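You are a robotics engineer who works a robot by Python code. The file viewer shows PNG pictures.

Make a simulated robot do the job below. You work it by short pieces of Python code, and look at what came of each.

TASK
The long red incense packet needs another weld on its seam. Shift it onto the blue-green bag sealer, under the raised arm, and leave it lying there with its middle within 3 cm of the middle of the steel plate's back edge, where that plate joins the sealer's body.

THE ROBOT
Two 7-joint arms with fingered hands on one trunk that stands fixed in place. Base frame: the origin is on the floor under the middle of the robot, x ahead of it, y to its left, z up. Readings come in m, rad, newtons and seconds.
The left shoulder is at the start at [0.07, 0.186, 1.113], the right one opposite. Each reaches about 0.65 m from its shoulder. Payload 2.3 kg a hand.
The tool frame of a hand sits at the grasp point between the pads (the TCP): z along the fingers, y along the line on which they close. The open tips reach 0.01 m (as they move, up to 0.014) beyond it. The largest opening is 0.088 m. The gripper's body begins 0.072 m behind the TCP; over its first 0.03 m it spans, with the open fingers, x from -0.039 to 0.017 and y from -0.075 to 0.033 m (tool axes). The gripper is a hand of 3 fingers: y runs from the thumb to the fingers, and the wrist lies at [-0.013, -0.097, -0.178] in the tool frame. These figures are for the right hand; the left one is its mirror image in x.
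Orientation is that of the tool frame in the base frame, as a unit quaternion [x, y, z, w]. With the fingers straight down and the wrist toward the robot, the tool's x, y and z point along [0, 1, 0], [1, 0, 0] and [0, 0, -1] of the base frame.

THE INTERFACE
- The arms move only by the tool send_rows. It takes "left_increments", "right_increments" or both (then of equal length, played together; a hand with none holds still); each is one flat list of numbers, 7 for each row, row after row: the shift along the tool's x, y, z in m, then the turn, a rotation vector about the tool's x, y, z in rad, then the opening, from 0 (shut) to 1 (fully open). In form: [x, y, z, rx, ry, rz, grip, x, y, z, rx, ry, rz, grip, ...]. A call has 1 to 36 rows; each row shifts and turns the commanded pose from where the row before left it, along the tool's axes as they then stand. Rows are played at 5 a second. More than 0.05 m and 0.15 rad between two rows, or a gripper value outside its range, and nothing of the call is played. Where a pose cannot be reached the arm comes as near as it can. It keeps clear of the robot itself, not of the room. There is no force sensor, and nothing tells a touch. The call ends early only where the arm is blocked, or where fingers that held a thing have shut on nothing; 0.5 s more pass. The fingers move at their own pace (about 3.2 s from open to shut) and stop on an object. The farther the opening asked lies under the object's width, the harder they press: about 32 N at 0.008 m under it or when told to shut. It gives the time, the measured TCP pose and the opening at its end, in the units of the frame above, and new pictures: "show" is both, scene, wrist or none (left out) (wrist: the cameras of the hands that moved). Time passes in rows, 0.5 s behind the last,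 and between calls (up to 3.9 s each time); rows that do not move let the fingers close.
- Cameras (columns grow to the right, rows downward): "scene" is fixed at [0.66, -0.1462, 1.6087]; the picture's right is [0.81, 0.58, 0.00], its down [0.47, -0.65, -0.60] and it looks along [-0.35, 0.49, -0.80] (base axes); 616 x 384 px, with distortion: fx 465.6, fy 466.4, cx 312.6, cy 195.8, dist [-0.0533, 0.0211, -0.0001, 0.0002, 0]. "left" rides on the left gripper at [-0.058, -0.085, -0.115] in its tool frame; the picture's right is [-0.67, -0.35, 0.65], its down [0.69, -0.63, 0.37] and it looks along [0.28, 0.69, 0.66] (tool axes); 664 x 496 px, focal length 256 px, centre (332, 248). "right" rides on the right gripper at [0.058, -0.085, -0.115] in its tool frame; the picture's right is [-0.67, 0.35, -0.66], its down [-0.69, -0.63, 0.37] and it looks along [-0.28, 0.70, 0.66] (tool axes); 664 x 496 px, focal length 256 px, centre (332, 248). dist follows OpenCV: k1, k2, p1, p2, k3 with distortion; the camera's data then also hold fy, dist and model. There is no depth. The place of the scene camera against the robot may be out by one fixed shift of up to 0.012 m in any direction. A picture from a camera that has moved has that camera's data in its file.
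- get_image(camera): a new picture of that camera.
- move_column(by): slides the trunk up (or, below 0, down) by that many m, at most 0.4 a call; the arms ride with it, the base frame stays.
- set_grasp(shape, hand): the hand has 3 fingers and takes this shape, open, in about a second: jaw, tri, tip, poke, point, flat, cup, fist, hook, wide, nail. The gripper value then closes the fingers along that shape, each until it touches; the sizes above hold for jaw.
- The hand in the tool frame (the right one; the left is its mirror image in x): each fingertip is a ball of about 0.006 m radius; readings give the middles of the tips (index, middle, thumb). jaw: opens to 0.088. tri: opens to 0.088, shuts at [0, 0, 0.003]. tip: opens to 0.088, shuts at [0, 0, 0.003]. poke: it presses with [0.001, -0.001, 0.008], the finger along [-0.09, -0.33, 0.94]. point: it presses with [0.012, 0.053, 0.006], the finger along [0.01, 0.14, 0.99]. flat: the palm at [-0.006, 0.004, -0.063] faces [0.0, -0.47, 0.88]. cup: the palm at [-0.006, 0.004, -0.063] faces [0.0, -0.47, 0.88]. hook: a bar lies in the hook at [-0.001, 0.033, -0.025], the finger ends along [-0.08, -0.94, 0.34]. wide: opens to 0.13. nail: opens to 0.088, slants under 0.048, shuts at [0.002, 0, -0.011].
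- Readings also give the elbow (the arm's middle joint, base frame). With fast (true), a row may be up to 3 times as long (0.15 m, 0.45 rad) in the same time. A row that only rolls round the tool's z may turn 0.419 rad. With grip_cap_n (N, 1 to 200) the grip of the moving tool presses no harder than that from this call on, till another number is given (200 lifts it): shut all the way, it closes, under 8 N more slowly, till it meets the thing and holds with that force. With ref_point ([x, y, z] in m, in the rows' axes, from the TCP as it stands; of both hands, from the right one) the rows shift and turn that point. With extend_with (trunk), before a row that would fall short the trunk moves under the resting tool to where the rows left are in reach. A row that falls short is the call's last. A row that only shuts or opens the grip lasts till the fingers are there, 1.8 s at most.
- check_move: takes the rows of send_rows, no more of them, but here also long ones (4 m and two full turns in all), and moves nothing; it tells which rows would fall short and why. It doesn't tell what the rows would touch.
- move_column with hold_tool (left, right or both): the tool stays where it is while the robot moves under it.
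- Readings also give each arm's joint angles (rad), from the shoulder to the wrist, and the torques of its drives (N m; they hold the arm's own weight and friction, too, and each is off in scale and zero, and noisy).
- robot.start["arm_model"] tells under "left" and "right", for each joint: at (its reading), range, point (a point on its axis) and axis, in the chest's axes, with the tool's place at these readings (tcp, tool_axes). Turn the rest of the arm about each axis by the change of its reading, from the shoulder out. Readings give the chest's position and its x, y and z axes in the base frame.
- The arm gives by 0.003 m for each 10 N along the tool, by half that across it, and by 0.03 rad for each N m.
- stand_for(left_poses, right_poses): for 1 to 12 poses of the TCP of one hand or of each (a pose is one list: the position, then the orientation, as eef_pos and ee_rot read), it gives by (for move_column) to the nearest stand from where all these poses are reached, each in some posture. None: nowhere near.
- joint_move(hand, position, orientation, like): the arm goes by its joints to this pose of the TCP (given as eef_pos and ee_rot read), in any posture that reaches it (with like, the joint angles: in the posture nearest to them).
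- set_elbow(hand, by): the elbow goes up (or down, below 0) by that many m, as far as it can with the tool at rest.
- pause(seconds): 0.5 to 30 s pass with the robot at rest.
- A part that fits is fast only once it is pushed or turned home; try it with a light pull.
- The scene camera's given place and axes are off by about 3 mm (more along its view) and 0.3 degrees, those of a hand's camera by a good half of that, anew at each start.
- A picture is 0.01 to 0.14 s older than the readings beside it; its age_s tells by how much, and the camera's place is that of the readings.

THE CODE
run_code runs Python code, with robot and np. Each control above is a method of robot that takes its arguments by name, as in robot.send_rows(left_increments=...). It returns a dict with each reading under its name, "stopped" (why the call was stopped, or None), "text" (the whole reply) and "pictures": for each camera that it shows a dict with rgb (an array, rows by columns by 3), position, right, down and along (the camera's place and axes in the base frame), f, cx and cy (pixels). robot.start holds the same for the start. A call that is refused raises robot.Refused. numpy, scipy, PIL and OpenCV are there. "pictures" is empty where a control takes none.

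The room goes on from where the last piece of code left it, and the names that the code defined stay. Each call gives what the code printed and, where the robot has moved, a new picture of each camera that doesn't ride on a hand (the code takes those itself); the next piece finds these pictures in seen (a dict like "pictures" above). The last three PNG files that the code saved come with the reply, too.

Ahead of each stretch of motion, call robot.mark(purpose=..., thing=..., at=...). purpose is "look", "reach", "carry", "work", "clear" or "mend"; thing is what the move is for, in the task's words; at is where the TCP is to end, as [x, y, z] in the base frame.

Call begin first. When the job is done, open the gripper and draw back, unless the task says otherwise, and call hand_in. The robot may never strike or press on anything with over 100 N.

Request:
begin()

```text
The code runs in /workdir/runs/start0.
t: 0.0
left_eef_pos: [0.3026, 0.3229, 1.121]
left_ee_rot: [0.708, 0.707, 0.0, 0.0]
left_width: 0.0877
left_shape: jaw
left_fingertips: [[-0.0042, 0.0489, 0.0019], [0.0092, 0.0495, 0.0024], [0.0004, -0.0499, 0.0016]]
left_joint angles: [2.803, -0.347, -1.286, 2.032, -2.046, 1.288, 1.606]
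left_joint torques: [2.83, -0.94, -1.21, -2.08, 0.33, 0.02, 0.04]
left_elbow: [0.1512, 0.1315, 1.3206]
right_eef_pos: [0.3244, 0.0615, 1.0392]
right_ee_rot: [0.707, 0.707, -0.002, 0.0]
right_width: 0.0874
right_shape: jaw
right_fingertips: [[0.0045, 0.049, 0.0014], [-0.0096, 0.0498, 0.0029], [-0.0002, -0.0501, 0.0008]]
right_joint angles: [2.473, -0.047, 1.332, 1.876, 1.745, 1.26, -1.276]
right_joint torques: [4.2, 2.74, 1.81, -2.27, -0.4, 0.09, 0.13]
right_elbow: [0.2139, -0.1535, 1.2869]
trunk travel left (down, up): [-0.671, 0.169]
chest position: [0.0036, 0.0017, 1.1126]
chest axes: [[1.0, 0.0004, -0.0033], [-0.0004, 1.0, -0.0017], [0.0033, 0.0017, 1.0]]
at 0 s; pictures: scene
```

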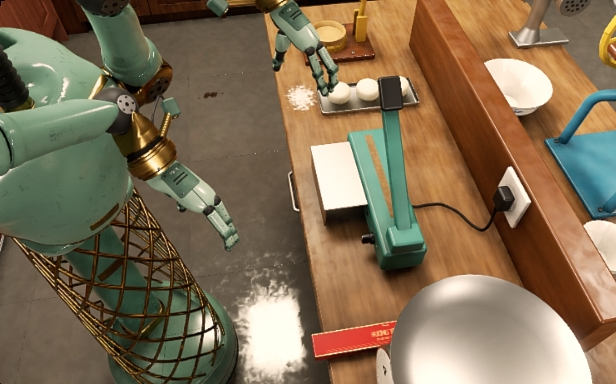

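```python
from PIL import Image
import cv2
print(robot.start.keys())
print(robot.start['arm_model'])
p=robot.start['pictures']['scene']
print({k:v for k,v in p.items() if k!='rgb'})
def sv(rgb,name,box=None,s=2):
    im=Image.fromarray(rgb)
    if box: im=im.crop(box)
    im=im.resize((int(im.width*s),int(im.height*s)),Image.LANCZOS); im.save(name)
sv(p['rgb'],'s.png',s=2.5)
l=robot.get_image(camera='left'); r=robot.get_image(camera='right')
print(l['text']);print(r['text'])
L0=l['pictures']['left'];R0=r['pictures']['right']
sv(L0['rgb'],'l.png');sv(R0['rgb'],'r.png')
print({k:v for k,v in R0.items() if k!='rgb'})
```

```text
dict_keys(['stopped', 'text', 't', 'left_eef_pos', 'left_ee_rot', 'left_width', 'left_shape', 'left_fingertips', 'left_joint angles', 'left_joint torques', 'left_elbow', 'right_eef_pos', 'right_ee_rot', 'right_width', 'right_shape', 'right_fingertips', 'right_joint angles', 'right_joint torques', 'right_elbow', 'trunk travel left (down, up)', 'chest position', 'chest axes', 'pictures', 'arm_model'])
{'left': {'at': [2.8023, -0.34697, -1.28613, 2.03104, -2.04622, 1.28753, 1.60535], 'range': [[-1.15192, 2.96706], [-0.40143, 2.56563], [-2.56563, 2.56563], [0.03491, 2.51327], [-2.86234, 2.86234], [-2.00713, 2.00713], [-3.00197, 3.00197]], 'point': [[0.0663, 0.1303, 0.0002], [0.0663, 0.184, 0.0003], [0.0876, 0.1606, 0.0612], [0.1458, 0.1267, 0.2083], [0.1693, 0.1937, 0.2153], [0.1975, 0.3316, 0.1866], [0.2308, 0.3317, 0.1429]], 'axis': [[0.0, -1.0, -0.0017], [-0.9441, -0.0006, 0.3297], [-0.3101, 0.3415, -0.8872], [-0.8746, 0.2634, 0.4071], [-0.1962, -0.96, 0.1996], [-0.7945, 0.0363, -0.6061], [-0.6066, -0.0019, 0.795]], 'slides': [False, False, False, False, False, False, False], 'tcp': [0.2954, 0.3194, 0.0093], 'tool_axes': [[0.0003, 1.0, 0.0026], [1.0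, -0.0003, 0.006], [0.006, 0.0026, -1.0]]}, 'right': {'at': [2.47243, -0.0473, 1.33134, 1.87693, 1.74603, 1.25978, -1.27531], 'range': [[-1.15192, 2.96706], [-0.40143, 2.56563], [-2.56563, 2.56563], [0.03491, 2.51327], [-2.86234, 2.86234], [-2.00713, 2.00713], [-3.00197, 3.00197]], 'point': [[0.0663, -0.1341, -0.0003], [0.0663, -0.1878, -0.0004], [0.1086, -0.1847, 0.0535], [0.2111, -0.155, 0.1752], [0.2234, -0.0856, 0.1635], [0.2183, 0.0453, 0.1047], [0.2517, 0.0454, 0.061]], 'axis': [[0.0, -1.0, -0.0017], [0.7864, 0.0011, -0.6177], [0.617, 0.046, 0.7856], [-0.7709, 0.236, 0.5916], [-0.0352, 0.9117, -0.4095], [-0.7607, -0.2902, -0.5807], [0.6063, 0.002, -0.7952]], 'slides': [False, False, False, False, False, False, False], 'tcp': [0.3162, 0.0585, -0.0725], 'tool_axes': [[-0.0004, 1.0, 0.0022], [1.0, 0.0004, 0.0056], [0.0056, 0.0022, -1.0]]}}
{'position': array([ 0.66  , -0.1462,  1.6087]), 'right': array([0.8135, 0.5816, 0.    ]), 'down': array([ 0.4651, -0.6504, -0.6005]), 'along': array([-0.3493,  0.4885, -0.7996]), 'f': 465.6, 'cx': 312.6, 'cy': 195.8, 'fy': 466.4, 'dist': array([-0.0533,  0.0211, -0.0001,  0.0002,  0.    ]), 'model': 'radial', 'age_s': 0.067}
taken
taken
{'position': array([0.2398, 0.1204, 1.154 ]), 'right': array([ 0.3497, -0.6687,  0.6561]), 'down': array([-0.6294, -0.6864, -0.3642]), 'along': array([ 0.6939, -0.2856, -0.661 ]), 'f': 256.0, 'cx': 332.0, 'cy': 248.0, 'age_s': 0.037}
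at 0 s; pictures: s.png, l.png, r.png
```

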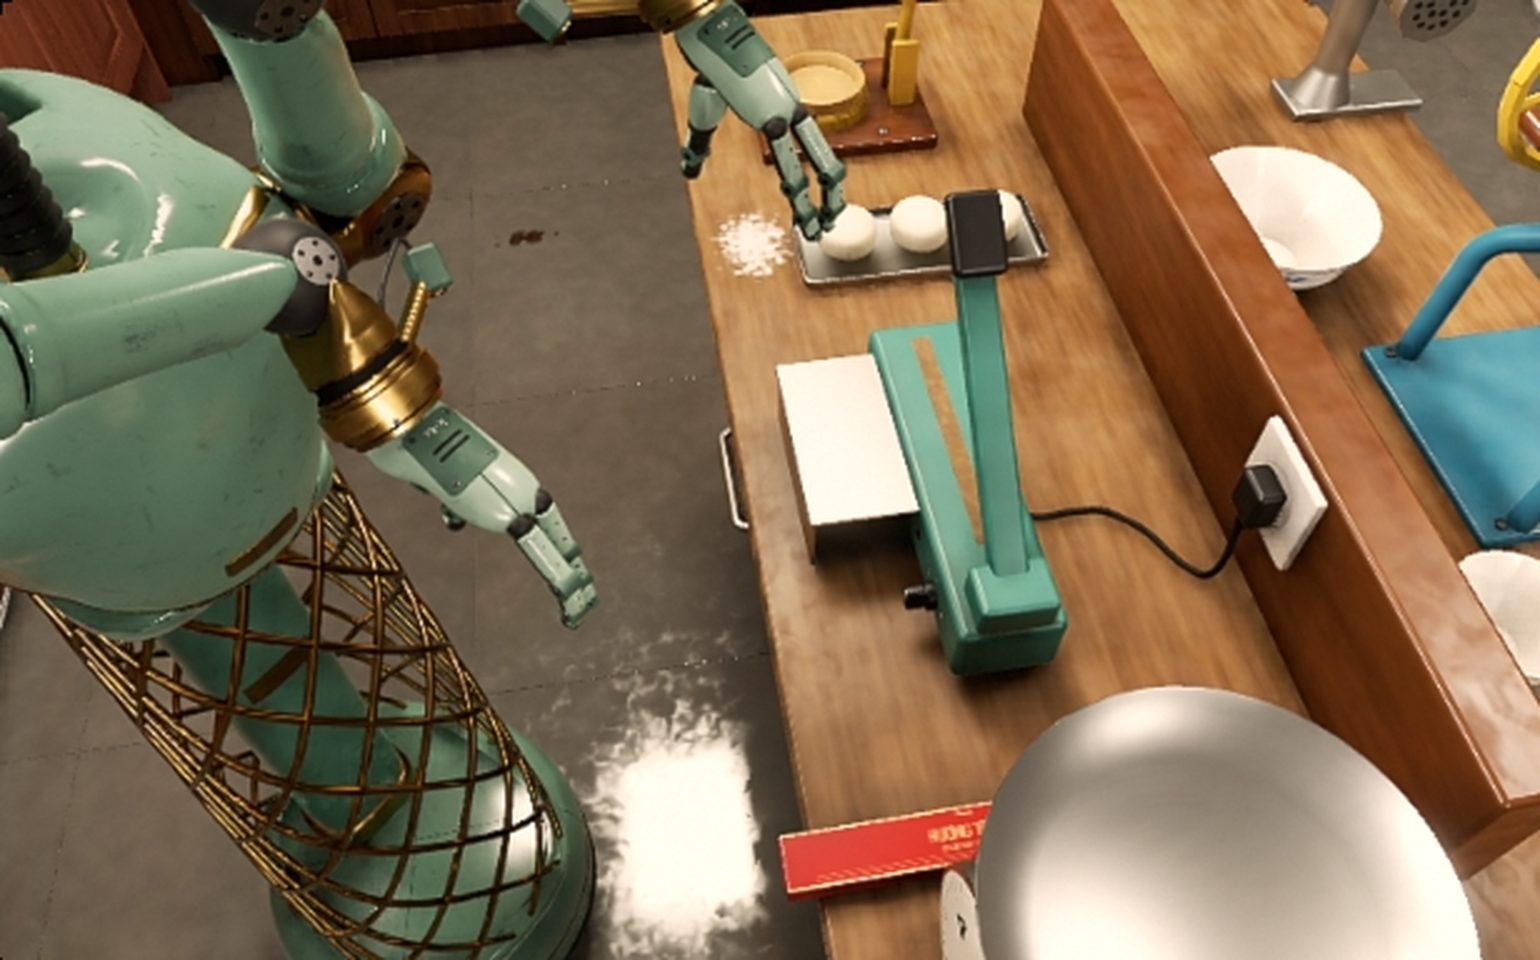

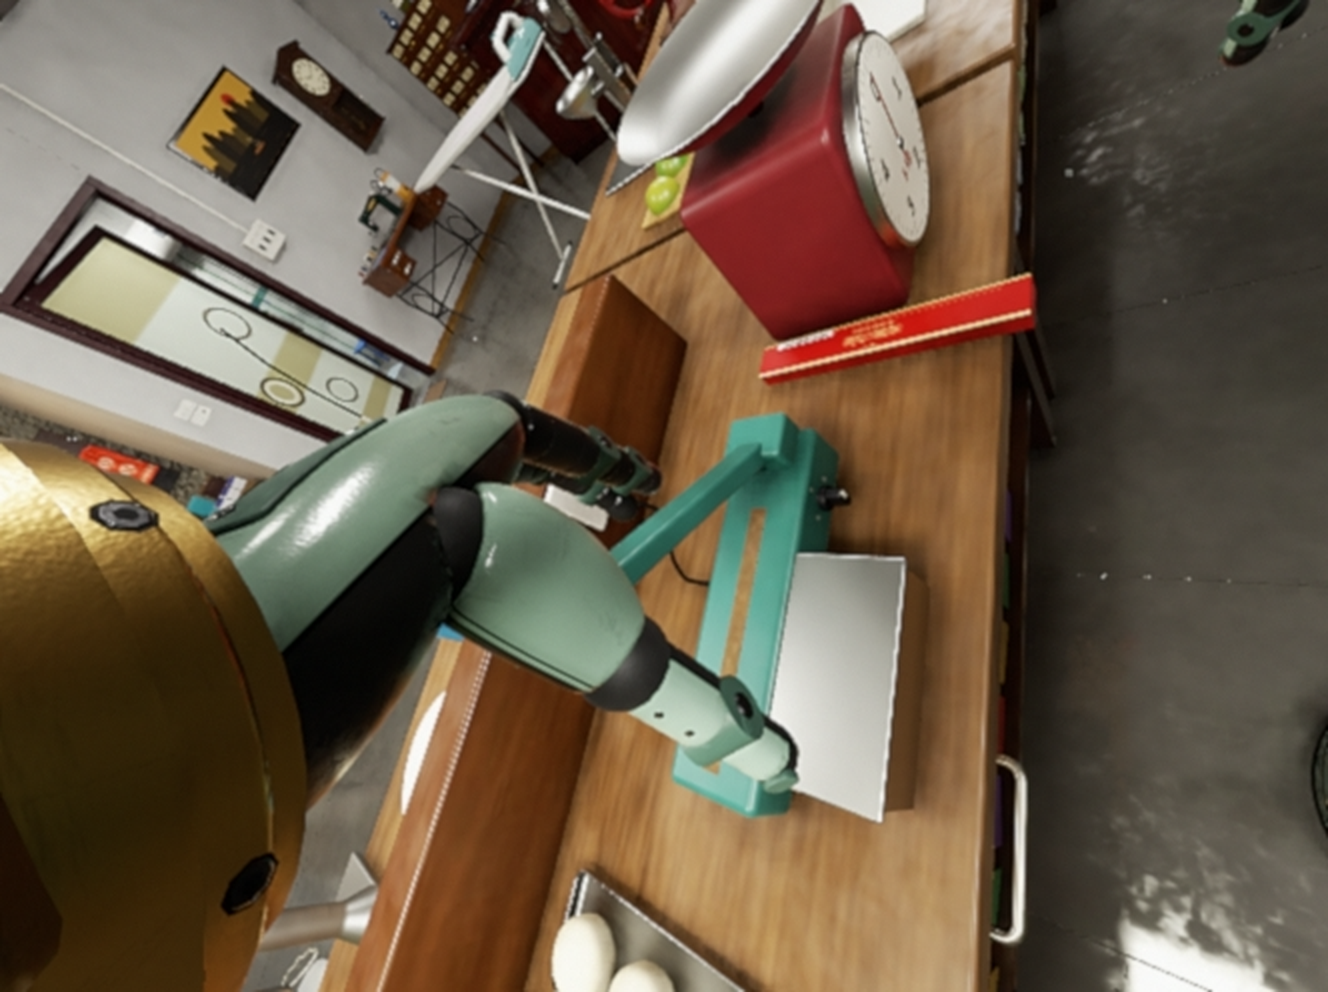

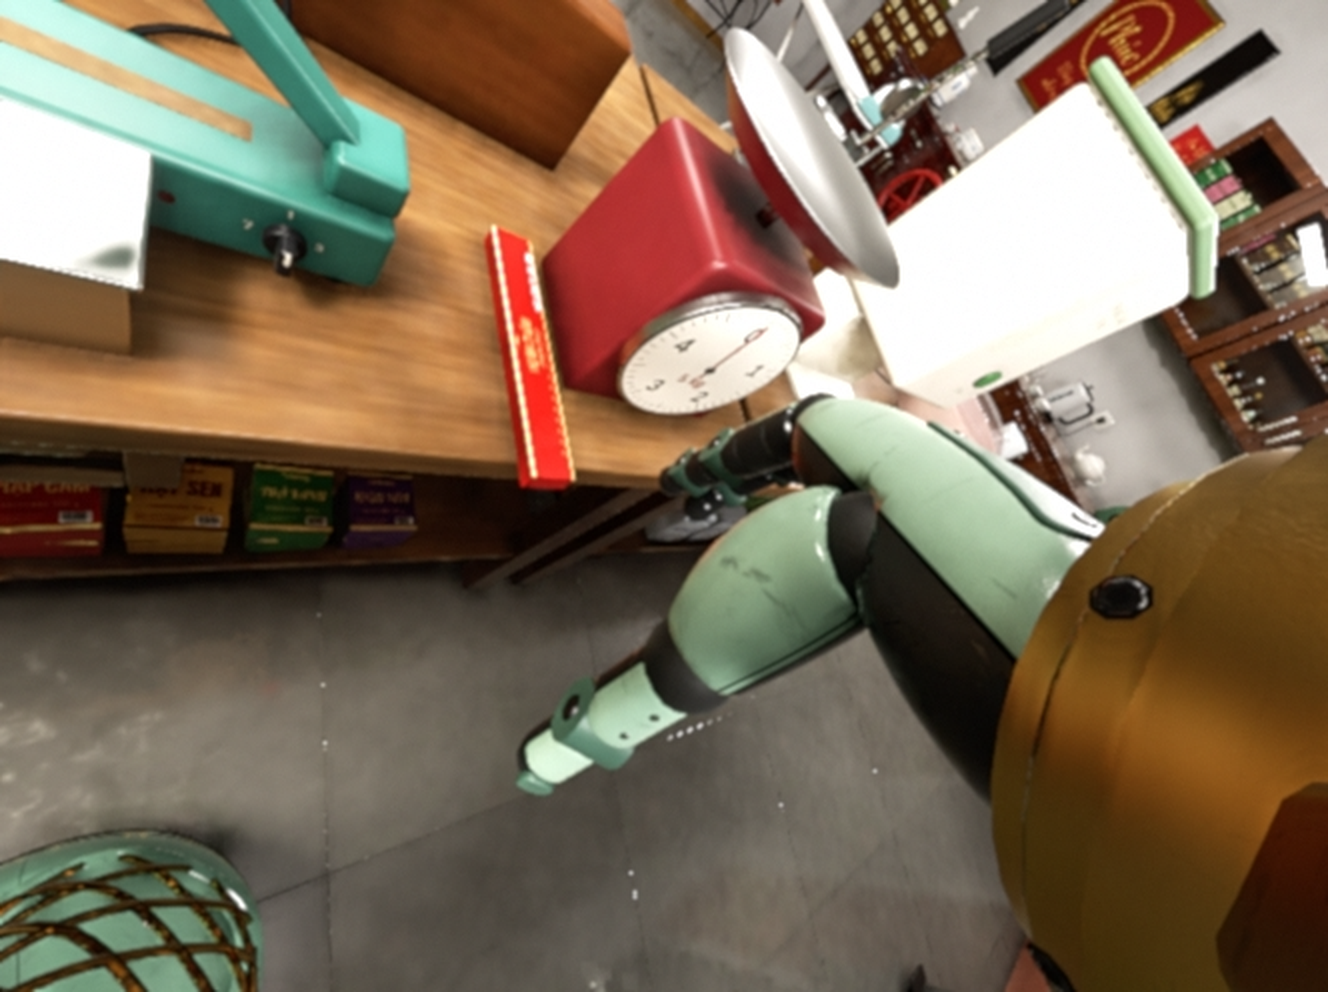

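```python
S0=robot.start['pictures']['scene']
from PIL import ImageDraw
def zoom(pic,name,box,s=8,step=10):
    im=Image.fromarray(pic['rgb']).crop(box)
    im=im.resize((im.width*s,im.height*s),Image.BICUBIC)
    d=ImageDraw.Draw(im)
    for u in range((box[0]//step+1)*step,box[2],step):
        x=(u-box[0]+0.5)*s; d.line([(x,0),(x,8)],fill=(255,255,0)); d.text((x+2,8),str(u),fill=(255,255,0))
        for v in range((box[1]//step+1)*step,box[3],step):
            y=(v-box[1]+0.5)*s; d.ellipse([x-1,y-1,x+1,y+1],fill=(0,255,255))
    for v in range((box[1]//step+1)*step,box[3],step):
        y=(v-box[1]+0.5)*s; d.line([(0,y),(8,y)],fill=(255,255,0)); d.text((10,y-4),str(v),fill=(255,255,0))
    im.save(name)
zoom(S0,'a.png',(300,305,420,375),10)
zoom(L0,'b.png',(370,120,530,205),8)
zoom(R0,'c.png',(220,100,320,255),8)
```

```text
at 0 s; pictures: a.png, b.png, c.png
```

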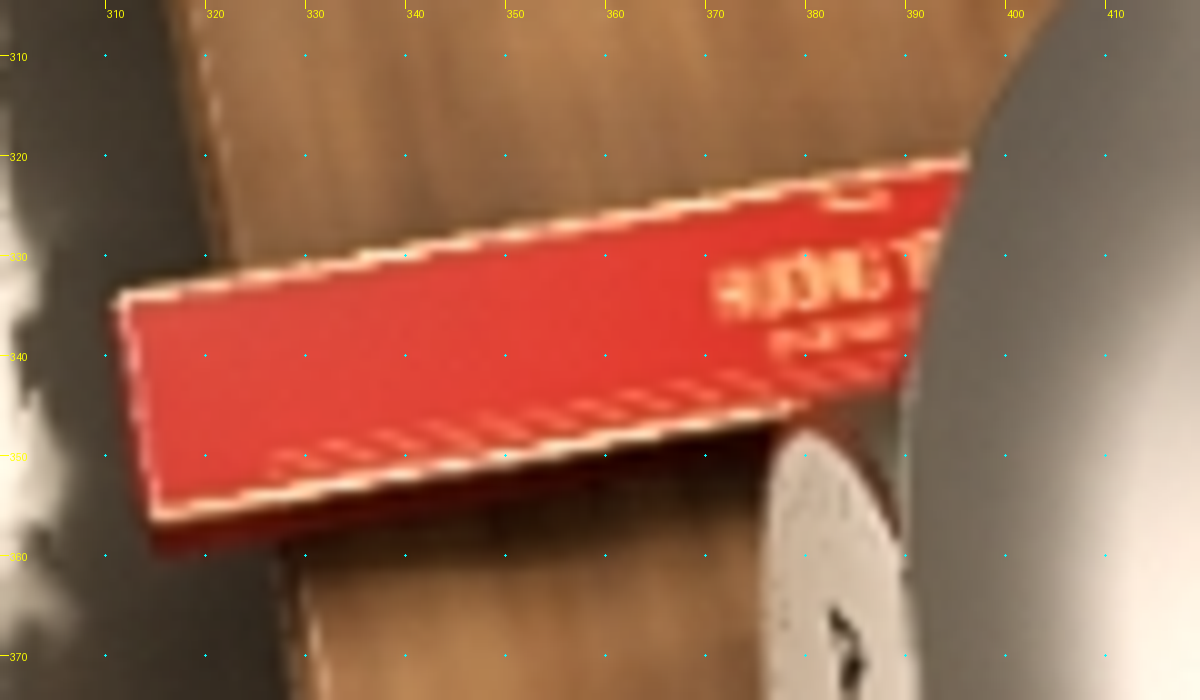

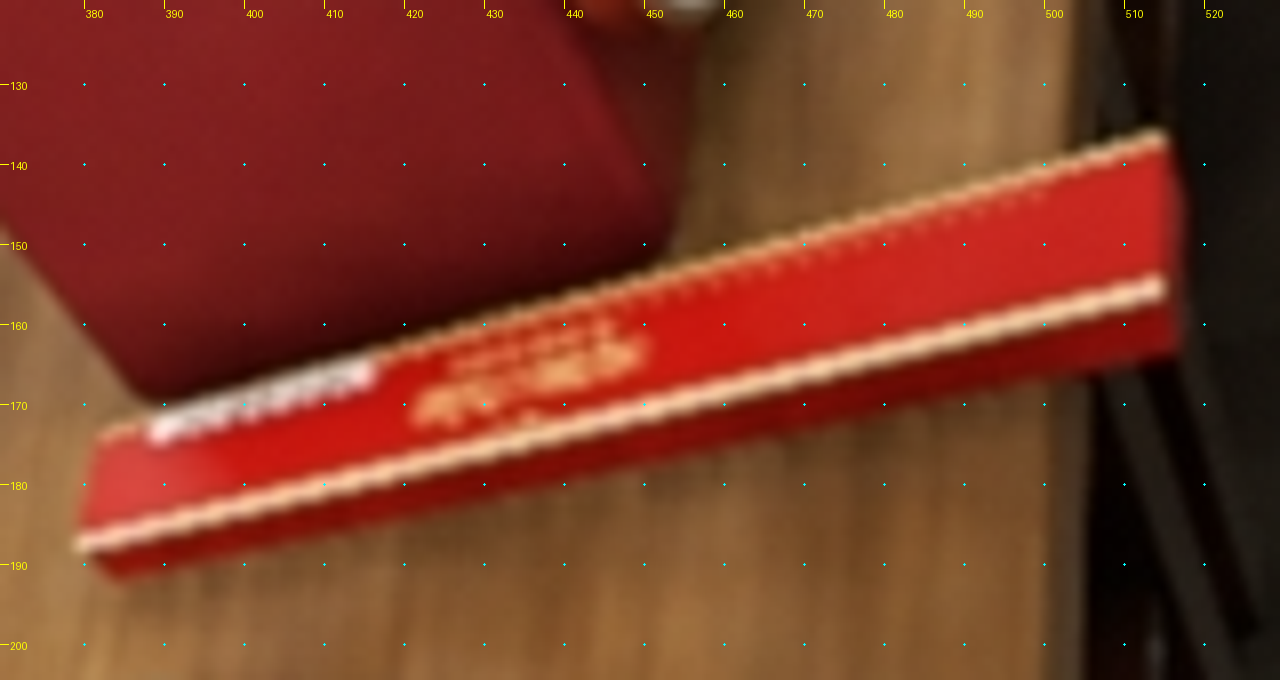

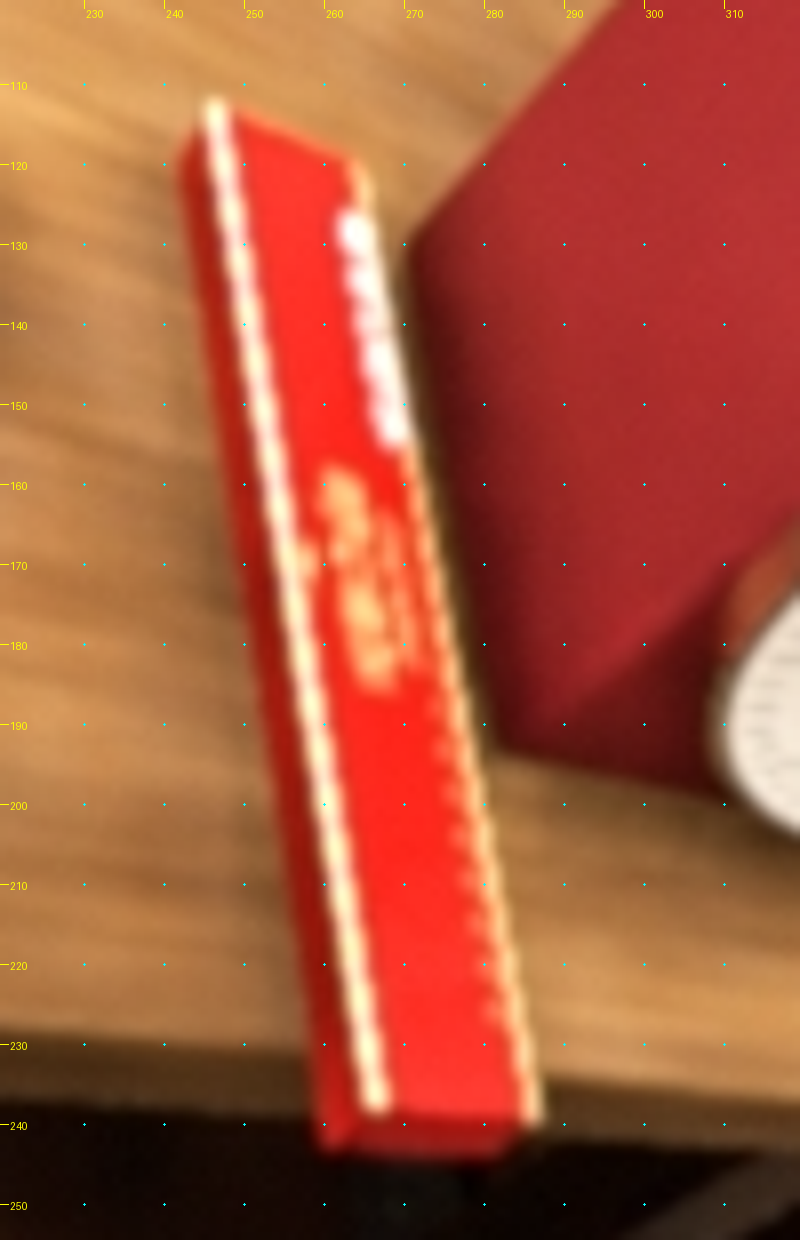

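```python
zoom(S0,'a.png',(290,65,450,285),6)
zoom(L0,'b.png',(290,195,480,425),6)
zoom(R0,'c.png',(0,0,220,190),6)
```

```text
at 0 s; pictures: a.png, b.png, c.png
```

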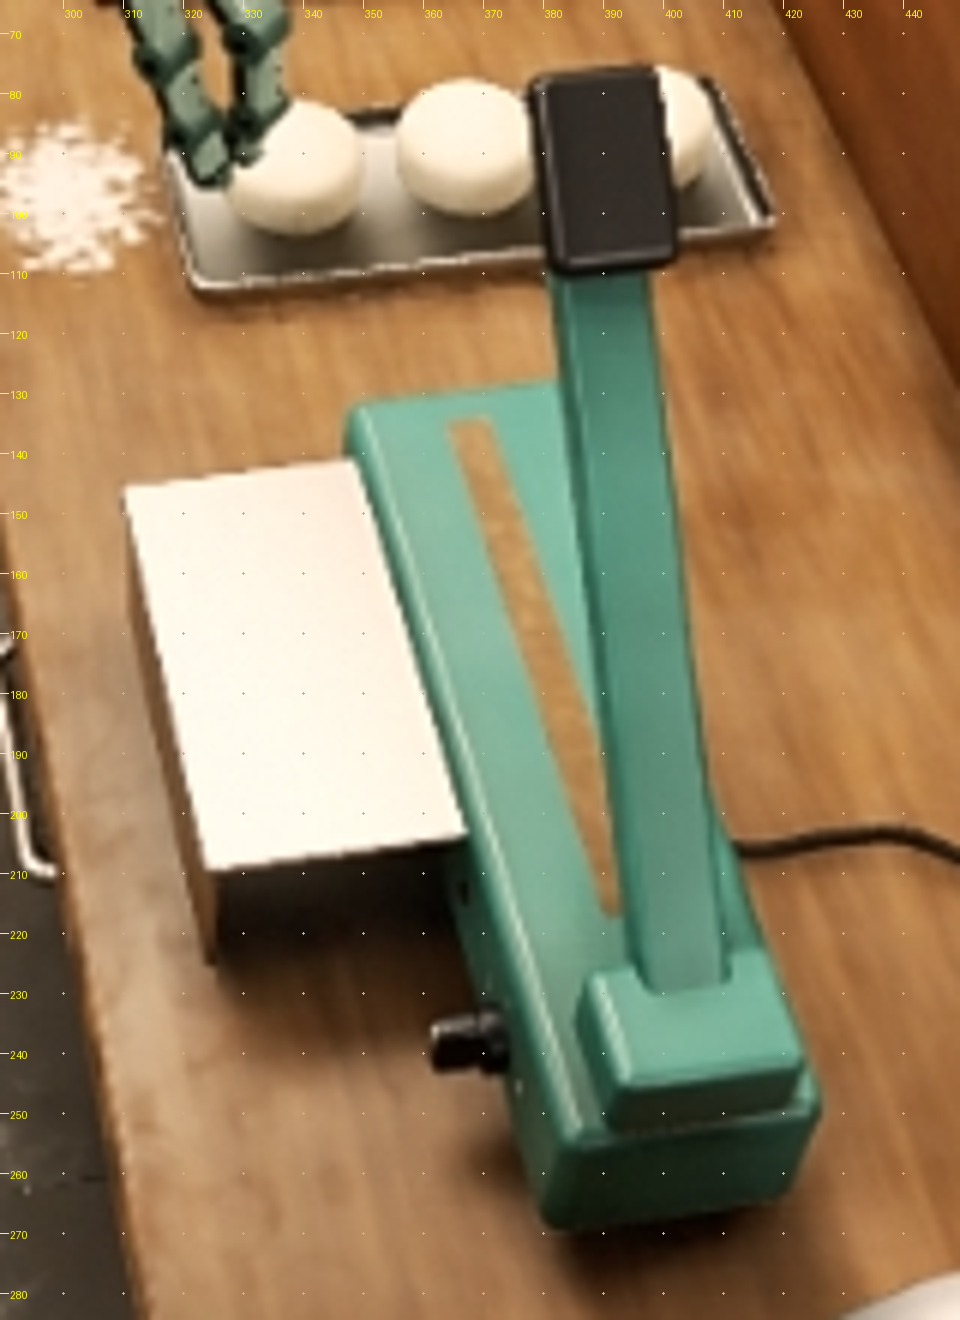

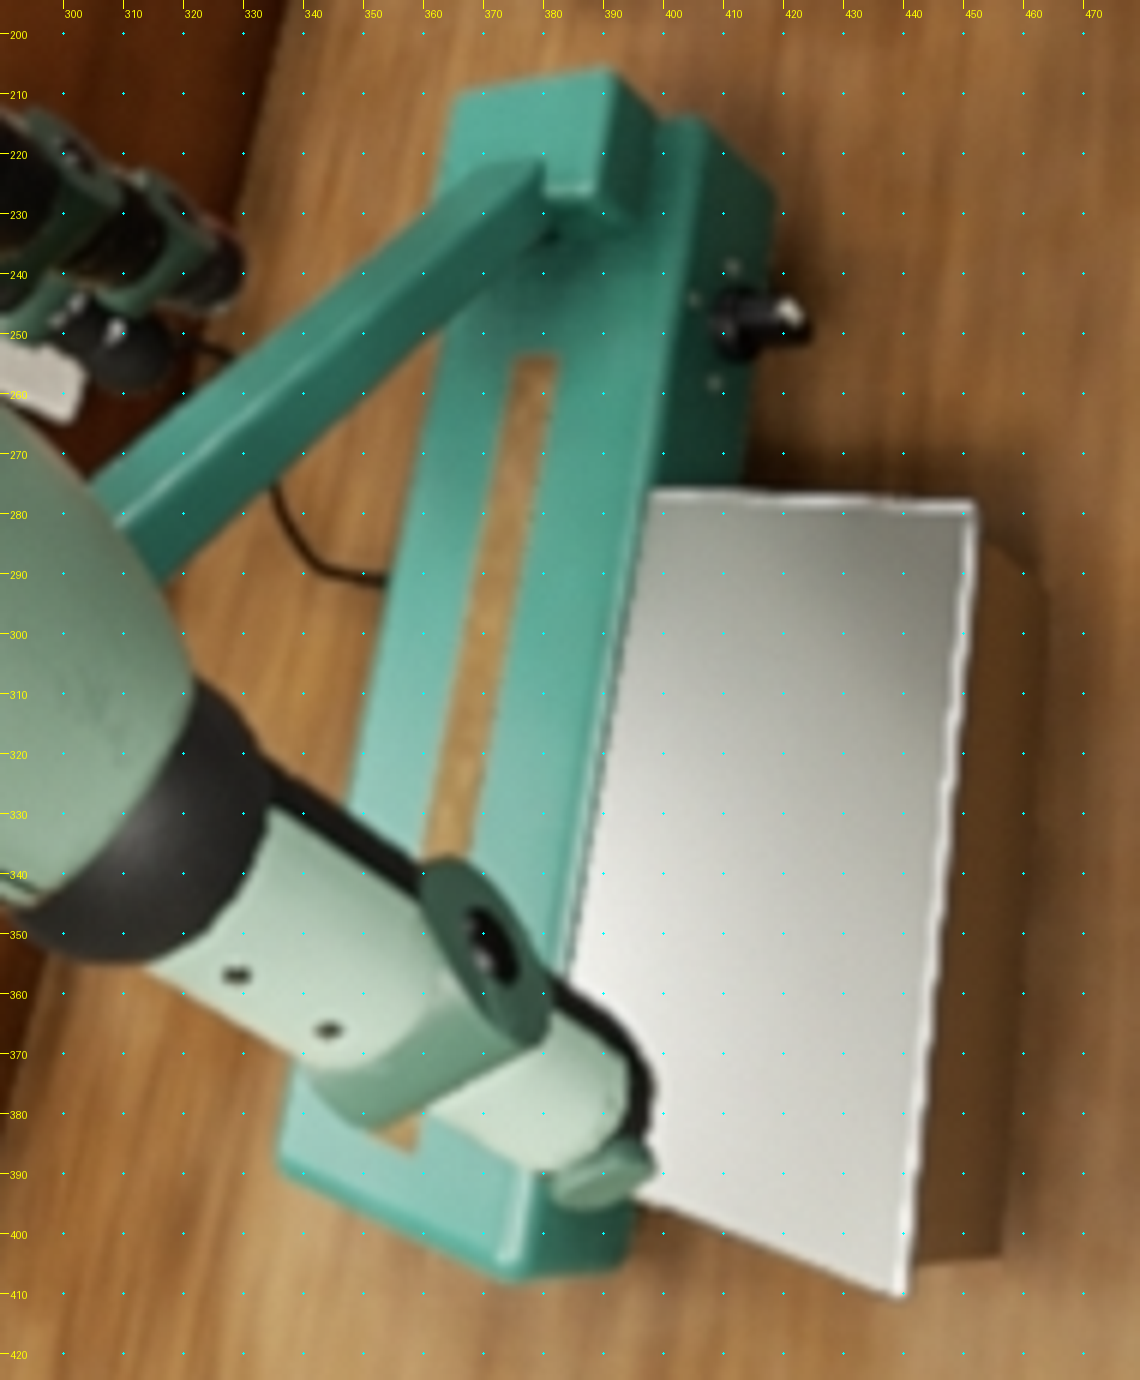

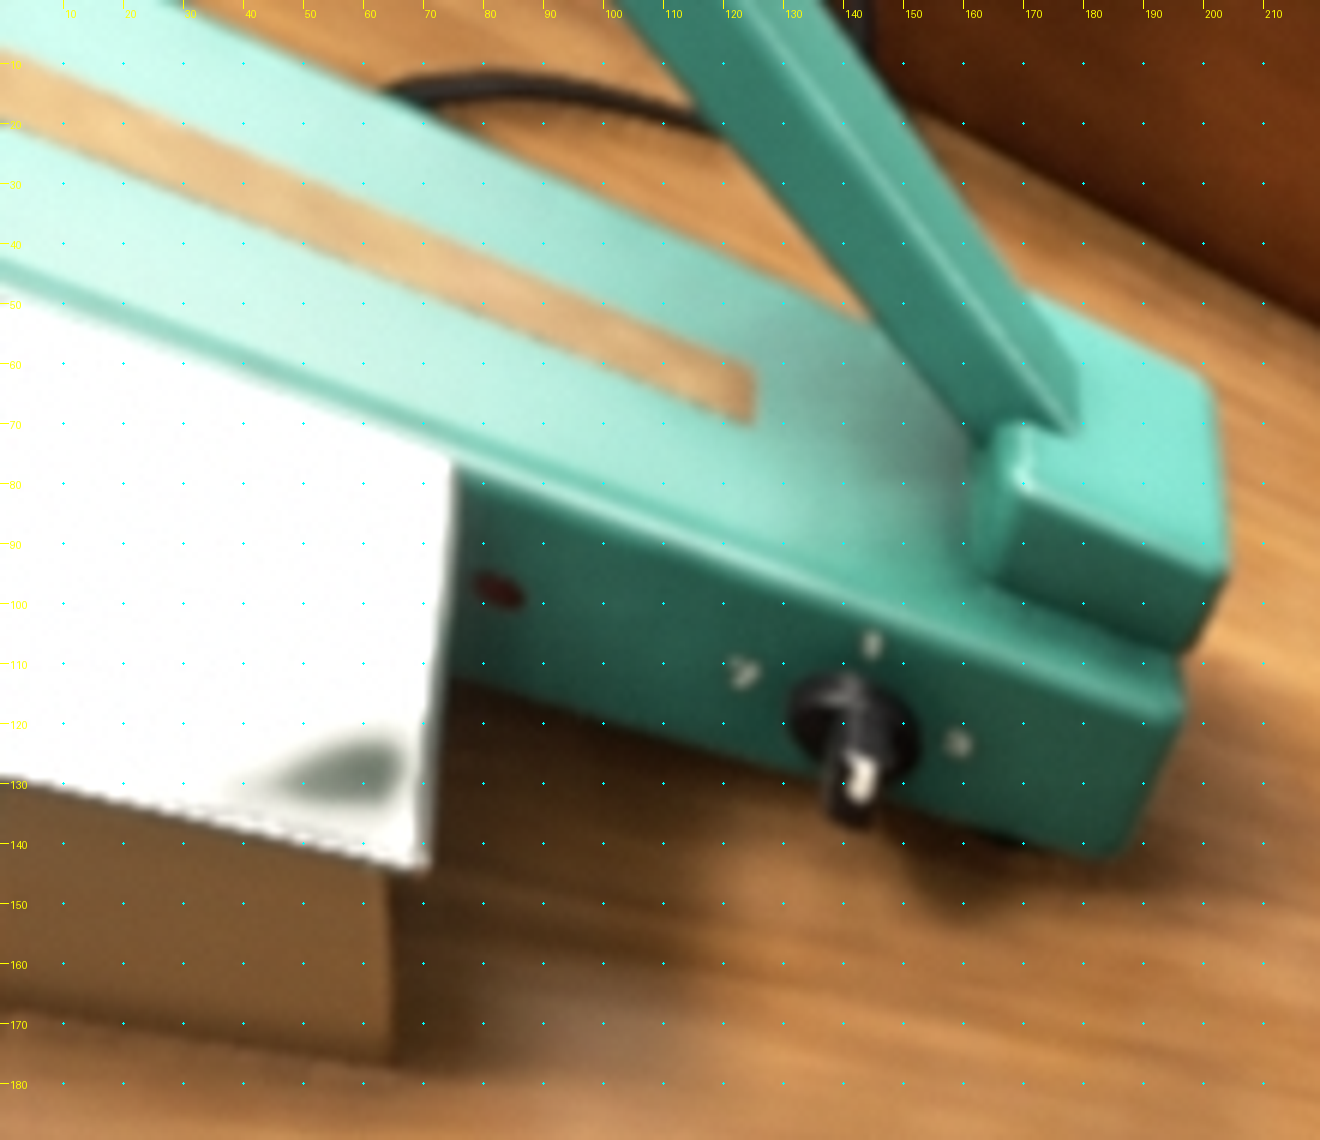

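```python
np.set_printoptions(precision=4,suppress=True,linewidth=150)
def ray(p,uv):
    if 'dist' in p:
        K=np.array([[p['f'],0,p['cx']],[0,p['fy'],p['cy']],[0,0,1]])
        x,y=cv2.undistortPoints(np.array([[uv]],float),K,np.array(p['dist']))[0,0]
    else: x,y=(uv[0]-p['cx'])/p['f'],(uv[1]-p['cy'])/p['f']
    d=x*np.array(p['right'])+y*np.array(p['down'])+np.array(p['along'])
    return np.array(p['position']),d/np.linalg.norm(d)
def proj(p,X):
    d=np.array(X)-p['position']; x,y,z=d@p['right'],d@p['down'],d@p['along']
    x=x/z;y=y/z
    if 'dist' in p:
        k1,k2,p1,p2,k3=p['dist']; r2=x*x+y*y; k=1+k1*r2+k2*r2*r2
        x,y=x*k+2*p1*x*y+p2*(r2+2*x*x),y*k+p1*(r2+2*y*y)+2*p2*x*y
    return np.array([p['f']*x+p['cx'],p.get('fy',p['f'])*y+p['cy']]).T
def tri(*obs):
    A=np.zeros((3,3));b=np.zeros(3)
    for p,uv in obs:
        o,d=ray(p,uv);M=np.eye(3)-np.outer(d,d);A+=M;b+=M@o
    X=np.linalg.solve(A,b)
    return X,[np.round(proj(p,X)-uv,1) for p,uv in obs]
def onz(p,uv,z):
    o,d=ray(p,uv);return o+d*(z-o[2])/d[2]
pts={
'pk_near_left':[(S0,(311,333.7)),(L0,(515,156.5)),(R0,(264.5,238.7))],
'pk_near_right':[(S0,(314.5,357)),(L0,(515.3,135.7)),(R0,(287.5,240))],
'pk_far_left':[(L0,(378.7,188.3)),(R0,(245,111.5))],
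'pk_far_right':[(L0,(381.5,173.3)),(R0,(265,119.5))],
'pk_near_left_bot':[(L0,(517,163.3)),(R0,(259.5,243.5))],
'pk_far_left_bot':[(L0,(383.5,192.5)),(R0,(241.7,119))],
'pl_back_right':[(S0,(367.3,203.3)),(L0,(397.7,276)),(R0,(75.3,76.5))],
'pl_front_right':[(S0,(323.8,209.3)),(L0,(452,278.3)),(R0,(70.7,144))],
'pl_front_left':[(S0,(310,145.7)),(L0,(440.5,411))],
'pl_foot_right':[(S0,(324.5,225.3)),(L0,(464.3,292)),(R0,(64.5,177))],
'strip_r_front':[(S0,(390,217.3)),(L0,(382.5,253.7)),(R0,(125,70.5))],
'strip_l_front':[(S0,(363.7,135)),(L0,(358.5,386.5))],
'hinge_front_right':[(S0,(393,245.5)),(L0,(391,205.5)),(R0,(203.5,94))],
'hinge_front_left':[(S0,(388,227)),(L0,(388,226.5)),(R0,(169,80))],
}
P={}
for k,o in pts.items():
    X,e=tri(*o);P[k]=X;print(k,X,e)
    if len(o)==3: print('    LR',tri(*o[1:]))
```

```text
pk_near_left [0.4895 0.0872 0.8291] [array([-0.1,  0.2]), array([1. , 0.8]), array([ 0.7, -1. ])]
    LR (array([0.4918, 0.0862, 0.8257]), [array([0.7, 0.9]), array([ 1. , -0.6])])
pk_near_right [0.5182 0.0582 0.8303] [array([0.2, 0.1]), array([1.3, 0.3]), array([ 0.3, -0.8])]
    LR (array([0.5234, 0.056 , 0.8242]), [array([0.4, 0.7]), array([ 0.6, -0.4])])
pk_far_left [0.6772 0.2676 0.824 ] [array([0.2, 0.4]), array([ 0.5, -0.2])]
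pk_far_right [0.7068 0.239  0.8244] [array([0.2, 0.3]), array([ 0.4, -0.2])]
pk_near_left_bot [0.4938 0.085  0.8045] [array([0.6, 0.8]), array([ 0.9, -0.6])]
pk_far_left_bot [0.6782 0.2666 0.8041] [array([0.1, 0.1]), array([ 0.1, -0. ])]
pl_back_right [0.4386 0.3427 0.8776] [array([-0.9,  1.9]), array([0.2, 0.4]), array([-2.6, -4.7])]
    LR (array([0.4435, 0.3445, 0.8692]), [array([0.3, 0.4]), array([ 0.9, -0.3])])
pl_front_right [0.3788 0.2824 0.8789] [array([-0.5,  1.5]), array([ 1.1, -0.1]), array([-3.7, -4.6])]
    LR (array([0.3841, 0.2842, 0.8675]), [array([0.3, 0.4]), array([ 0.7, -0.3])])
pl_front_left [0.2631 0.3967 0.8871] [array([-0.8,  0.5]), array([-1.7, -0.1])]
pl_foot_right [0.3777 0.2873 0.817 ] [array([-0.8,  1.2]), array([0.6, 0.5]), array([-1.5, -3.3])]
    LR (array([0.3806, 0.2879, 0.8086]), [array([0.6, 0.6]), array([ 1.2, -0.6])])
strip_r_front [0.4911 0.34   0.8783] [array([-0.6,  1.7]), array([0.5, 0.2]), array([-2. , -4.1])]
    LR (array([0.4982, 0.3425, 0.869 ]), [array([0.3, 0.4]), array([ 0.7, -0.3])])
strip_l_front [0.3391 0.4883 0.8869] [array([-0.8,  0.9]), array([-1.7,  0.3])]
hinge_front_right [0.5313 0.2728 0.9066] [array([-0.8,  1.5]), array([0.6, 0.6]), array([-0.5, -3.3])]
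    LR (array([0.5378, 0.2733, 0.8997]), [array([0.4, 0.7]), array([ 1. , -0.5])])
hinge_front_left [0.5046 0.3003 0.9053] [array([-1.2,  2.1]), array([-0.1,  0.3]), array([-1.7, -4.2])]
    LR (array([0.5106, 0.3008, 0.8977]), [array([0.2, 0.3]), array([ 0.5, -0.2])])
at 0 s; pictures: none, as the robot has not moved
```

```python
from scipy.optimize import least_squares
from scipy.spatial.transform import Rotation as Rot
def adj(p,x):
    q=dict(p);Rm=Rot.from_rotvec(x[3:6]).as_matrix()
    q['position']=np.array(p['position'])+x[:3]
    for k in('right','down','along'):q[k]=Rm@np.array(p[k])
    return q
keys=list(pts)
def res(x):
    cams={id(S0):adj(S0,x[0:6]),id(L0):adj(L0,x[6:12]),id(R0):adj(R0,x[12:18])}
    r=[x[0:3]/0.008,x[3:6]/0.005,x[6:9]/0.002,x[9:12]/0.003,x[12:15]/0.002,x[15:18]/0.003]
    for i,k in enumerate(keys):
        X=x[18+3*i:21+3*i]
        for p,uv in pts[k]: r.append((proj(cams[id(p)],X)-uv)/0.6)
    g=lambda k:x[18+3*keys.index(k):21+3*keys.index(k)]
    for a,b in[('pl_back_right','pl_front_right'),('pl_front_left','pl_front_right'),('strip_r_front','strip_l_front'),('pk_near_left','pk_far_left'),('pk_near_right','pk_far_right'),('pk_near_left','pk_near_right')]:
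        r.append([(g(a)[2]-g(b)[2])/0.0005])
    return np.concatenate(r)
x0=np.concatenate([np.zeros(18)]+[P[k] for k in keys])
sol=least_squares(res,x0);x=sol.x
print(sol.cost,x[:18].reshape(3,6))
Q={k:x[18+3*i:21+3*i] for i,k in enumerate(keys)}
xS,xL,xR=x[0:6].copy(),x[6:12].copy(),x[12:18].copy()
Sa,La,Ra=adj(S0,xS),adj(L0,xL),adj(R0,xR)
U=np.array([1,1,0])/2**.5;V=np.array([-1,1,0])/2**.5;Z=np.array([0,0,1.])
C=np.array([U,V,Z])
for k in keys:print(k,Q[k],C@Q[k])
zp=Q['pl_back_right'][2]
for n,uv in dict(bl=(349,141),br=(367.3,203.3),body_fl=(348,131.5),body_fr=(385,255),body_br=(426,248)).items():
    X=onz(Sa,uv,zp);print(n,X,C@X)
for uv in [(319,306),(331,373),(292,165),(266,20)]:
    print('edge',C@onz(Sa,uv,0.806))
for uv in [(503,125),(500,200),(490,490)]:
    print('edgeL',C@onz(La,uv,0.806))
zoom(L0,'b.png',(295,0,480,180),6)
zoom(R0,'c.png',(260,0,470,220),5)
zoom(S0,'a.png',(360,260,616,384),5)
```

```text
7.390340043116915 [[ 0.0057 -0.0018 -0.0061 -0.0022 -0.0019  0.0002]
 [-0.0007  0.0003 -0.0008  0.0016  0.0004 -0.0005]
 [ 0.0003 -0.0001  0.0012 -0.0014  0.0003  0.0001]]
pk_near_left [0.4955 0.0848 0.8209] [ 0.4103 -0.2904  0.8209]
pk_near_right [0.5251 0.0552 0.821 ] [ 0.4103 -0.3323  0.821 ]
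pk_far_left [0.6806 0.2685 0.8209] [ 0.6711 -0.2914  0.8209]
pk_far_right [0.7108 0.2397 0.8211] [ 0.6721 -0.3332  0.8211]
pk_near_left_bot [0.496  0.0842 0.8008] [ 0.4103 -0.2912  0.8008]
pk_far_left_bot [0.6798 0.2669 0.8027] [ 0.6695 -0.292   0.8027]
pl_back_right [0.4442 0.3454 0.8677] [ 0.5583 -0.0698  0.8677]
pl_front_right [0.3839 0.2842 0.8677] [ 0.4724 -0.0705  0.8677]
pl_front_left [0.2639 0.4031 0.8677] [0.4716 0.0984 0.8677]
pl_foot_right [0.3819 0.2897 0.8042] [ 0.4749 -0.0652  0.8042]
strip_r_front [0.4972 0.3419 0.8699] [ 0.5933 -0.1098  0.8699]
strip_l_front [0.3427 0.4963 0.8699] [0.5933 0.1086 0.8699]
hinge_front_right [0.5379 0.2735 0.8991] [ 0.5737 -0.1869  0.8991]
hinge_front_left [0.511  0.3013 0.8973] [ 0.5744 -0.1483  0.8973]
bl [0.3248 0.464  0.8677] [0.5578 0.0984 0.8677]
br [0.4439 0.3454 0.8677] [ 0.5582 -0.0696  0.8677]
body_fl [0.3075 0.4868 0.8677] [0.5617 0.1267 0.8677]
body_fr [0.5302 0.2661 0.8677] [ 0.563  -0.1868  0.8677]
body_br [0.5839 0.3221 0.8677] [ 0.6407 -0.1851  0.8677]
edge [ 0.4342 -0.2371  0.806 ]
edge [ 0.4335 -0.3582  0.806 ]
edge [0.4321 0.1038 0.806 ]
edge [0.4332 0.6829 0.806 ]
edgeL [ 0.4318 -0.378   0.806 ]
edgeL [ 0.4314 -0.2228  0.806 ]
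edgeL [0.4288 0.1702 0.806 ]
at 0 s; pictures: b.png, c.png, a.png
```

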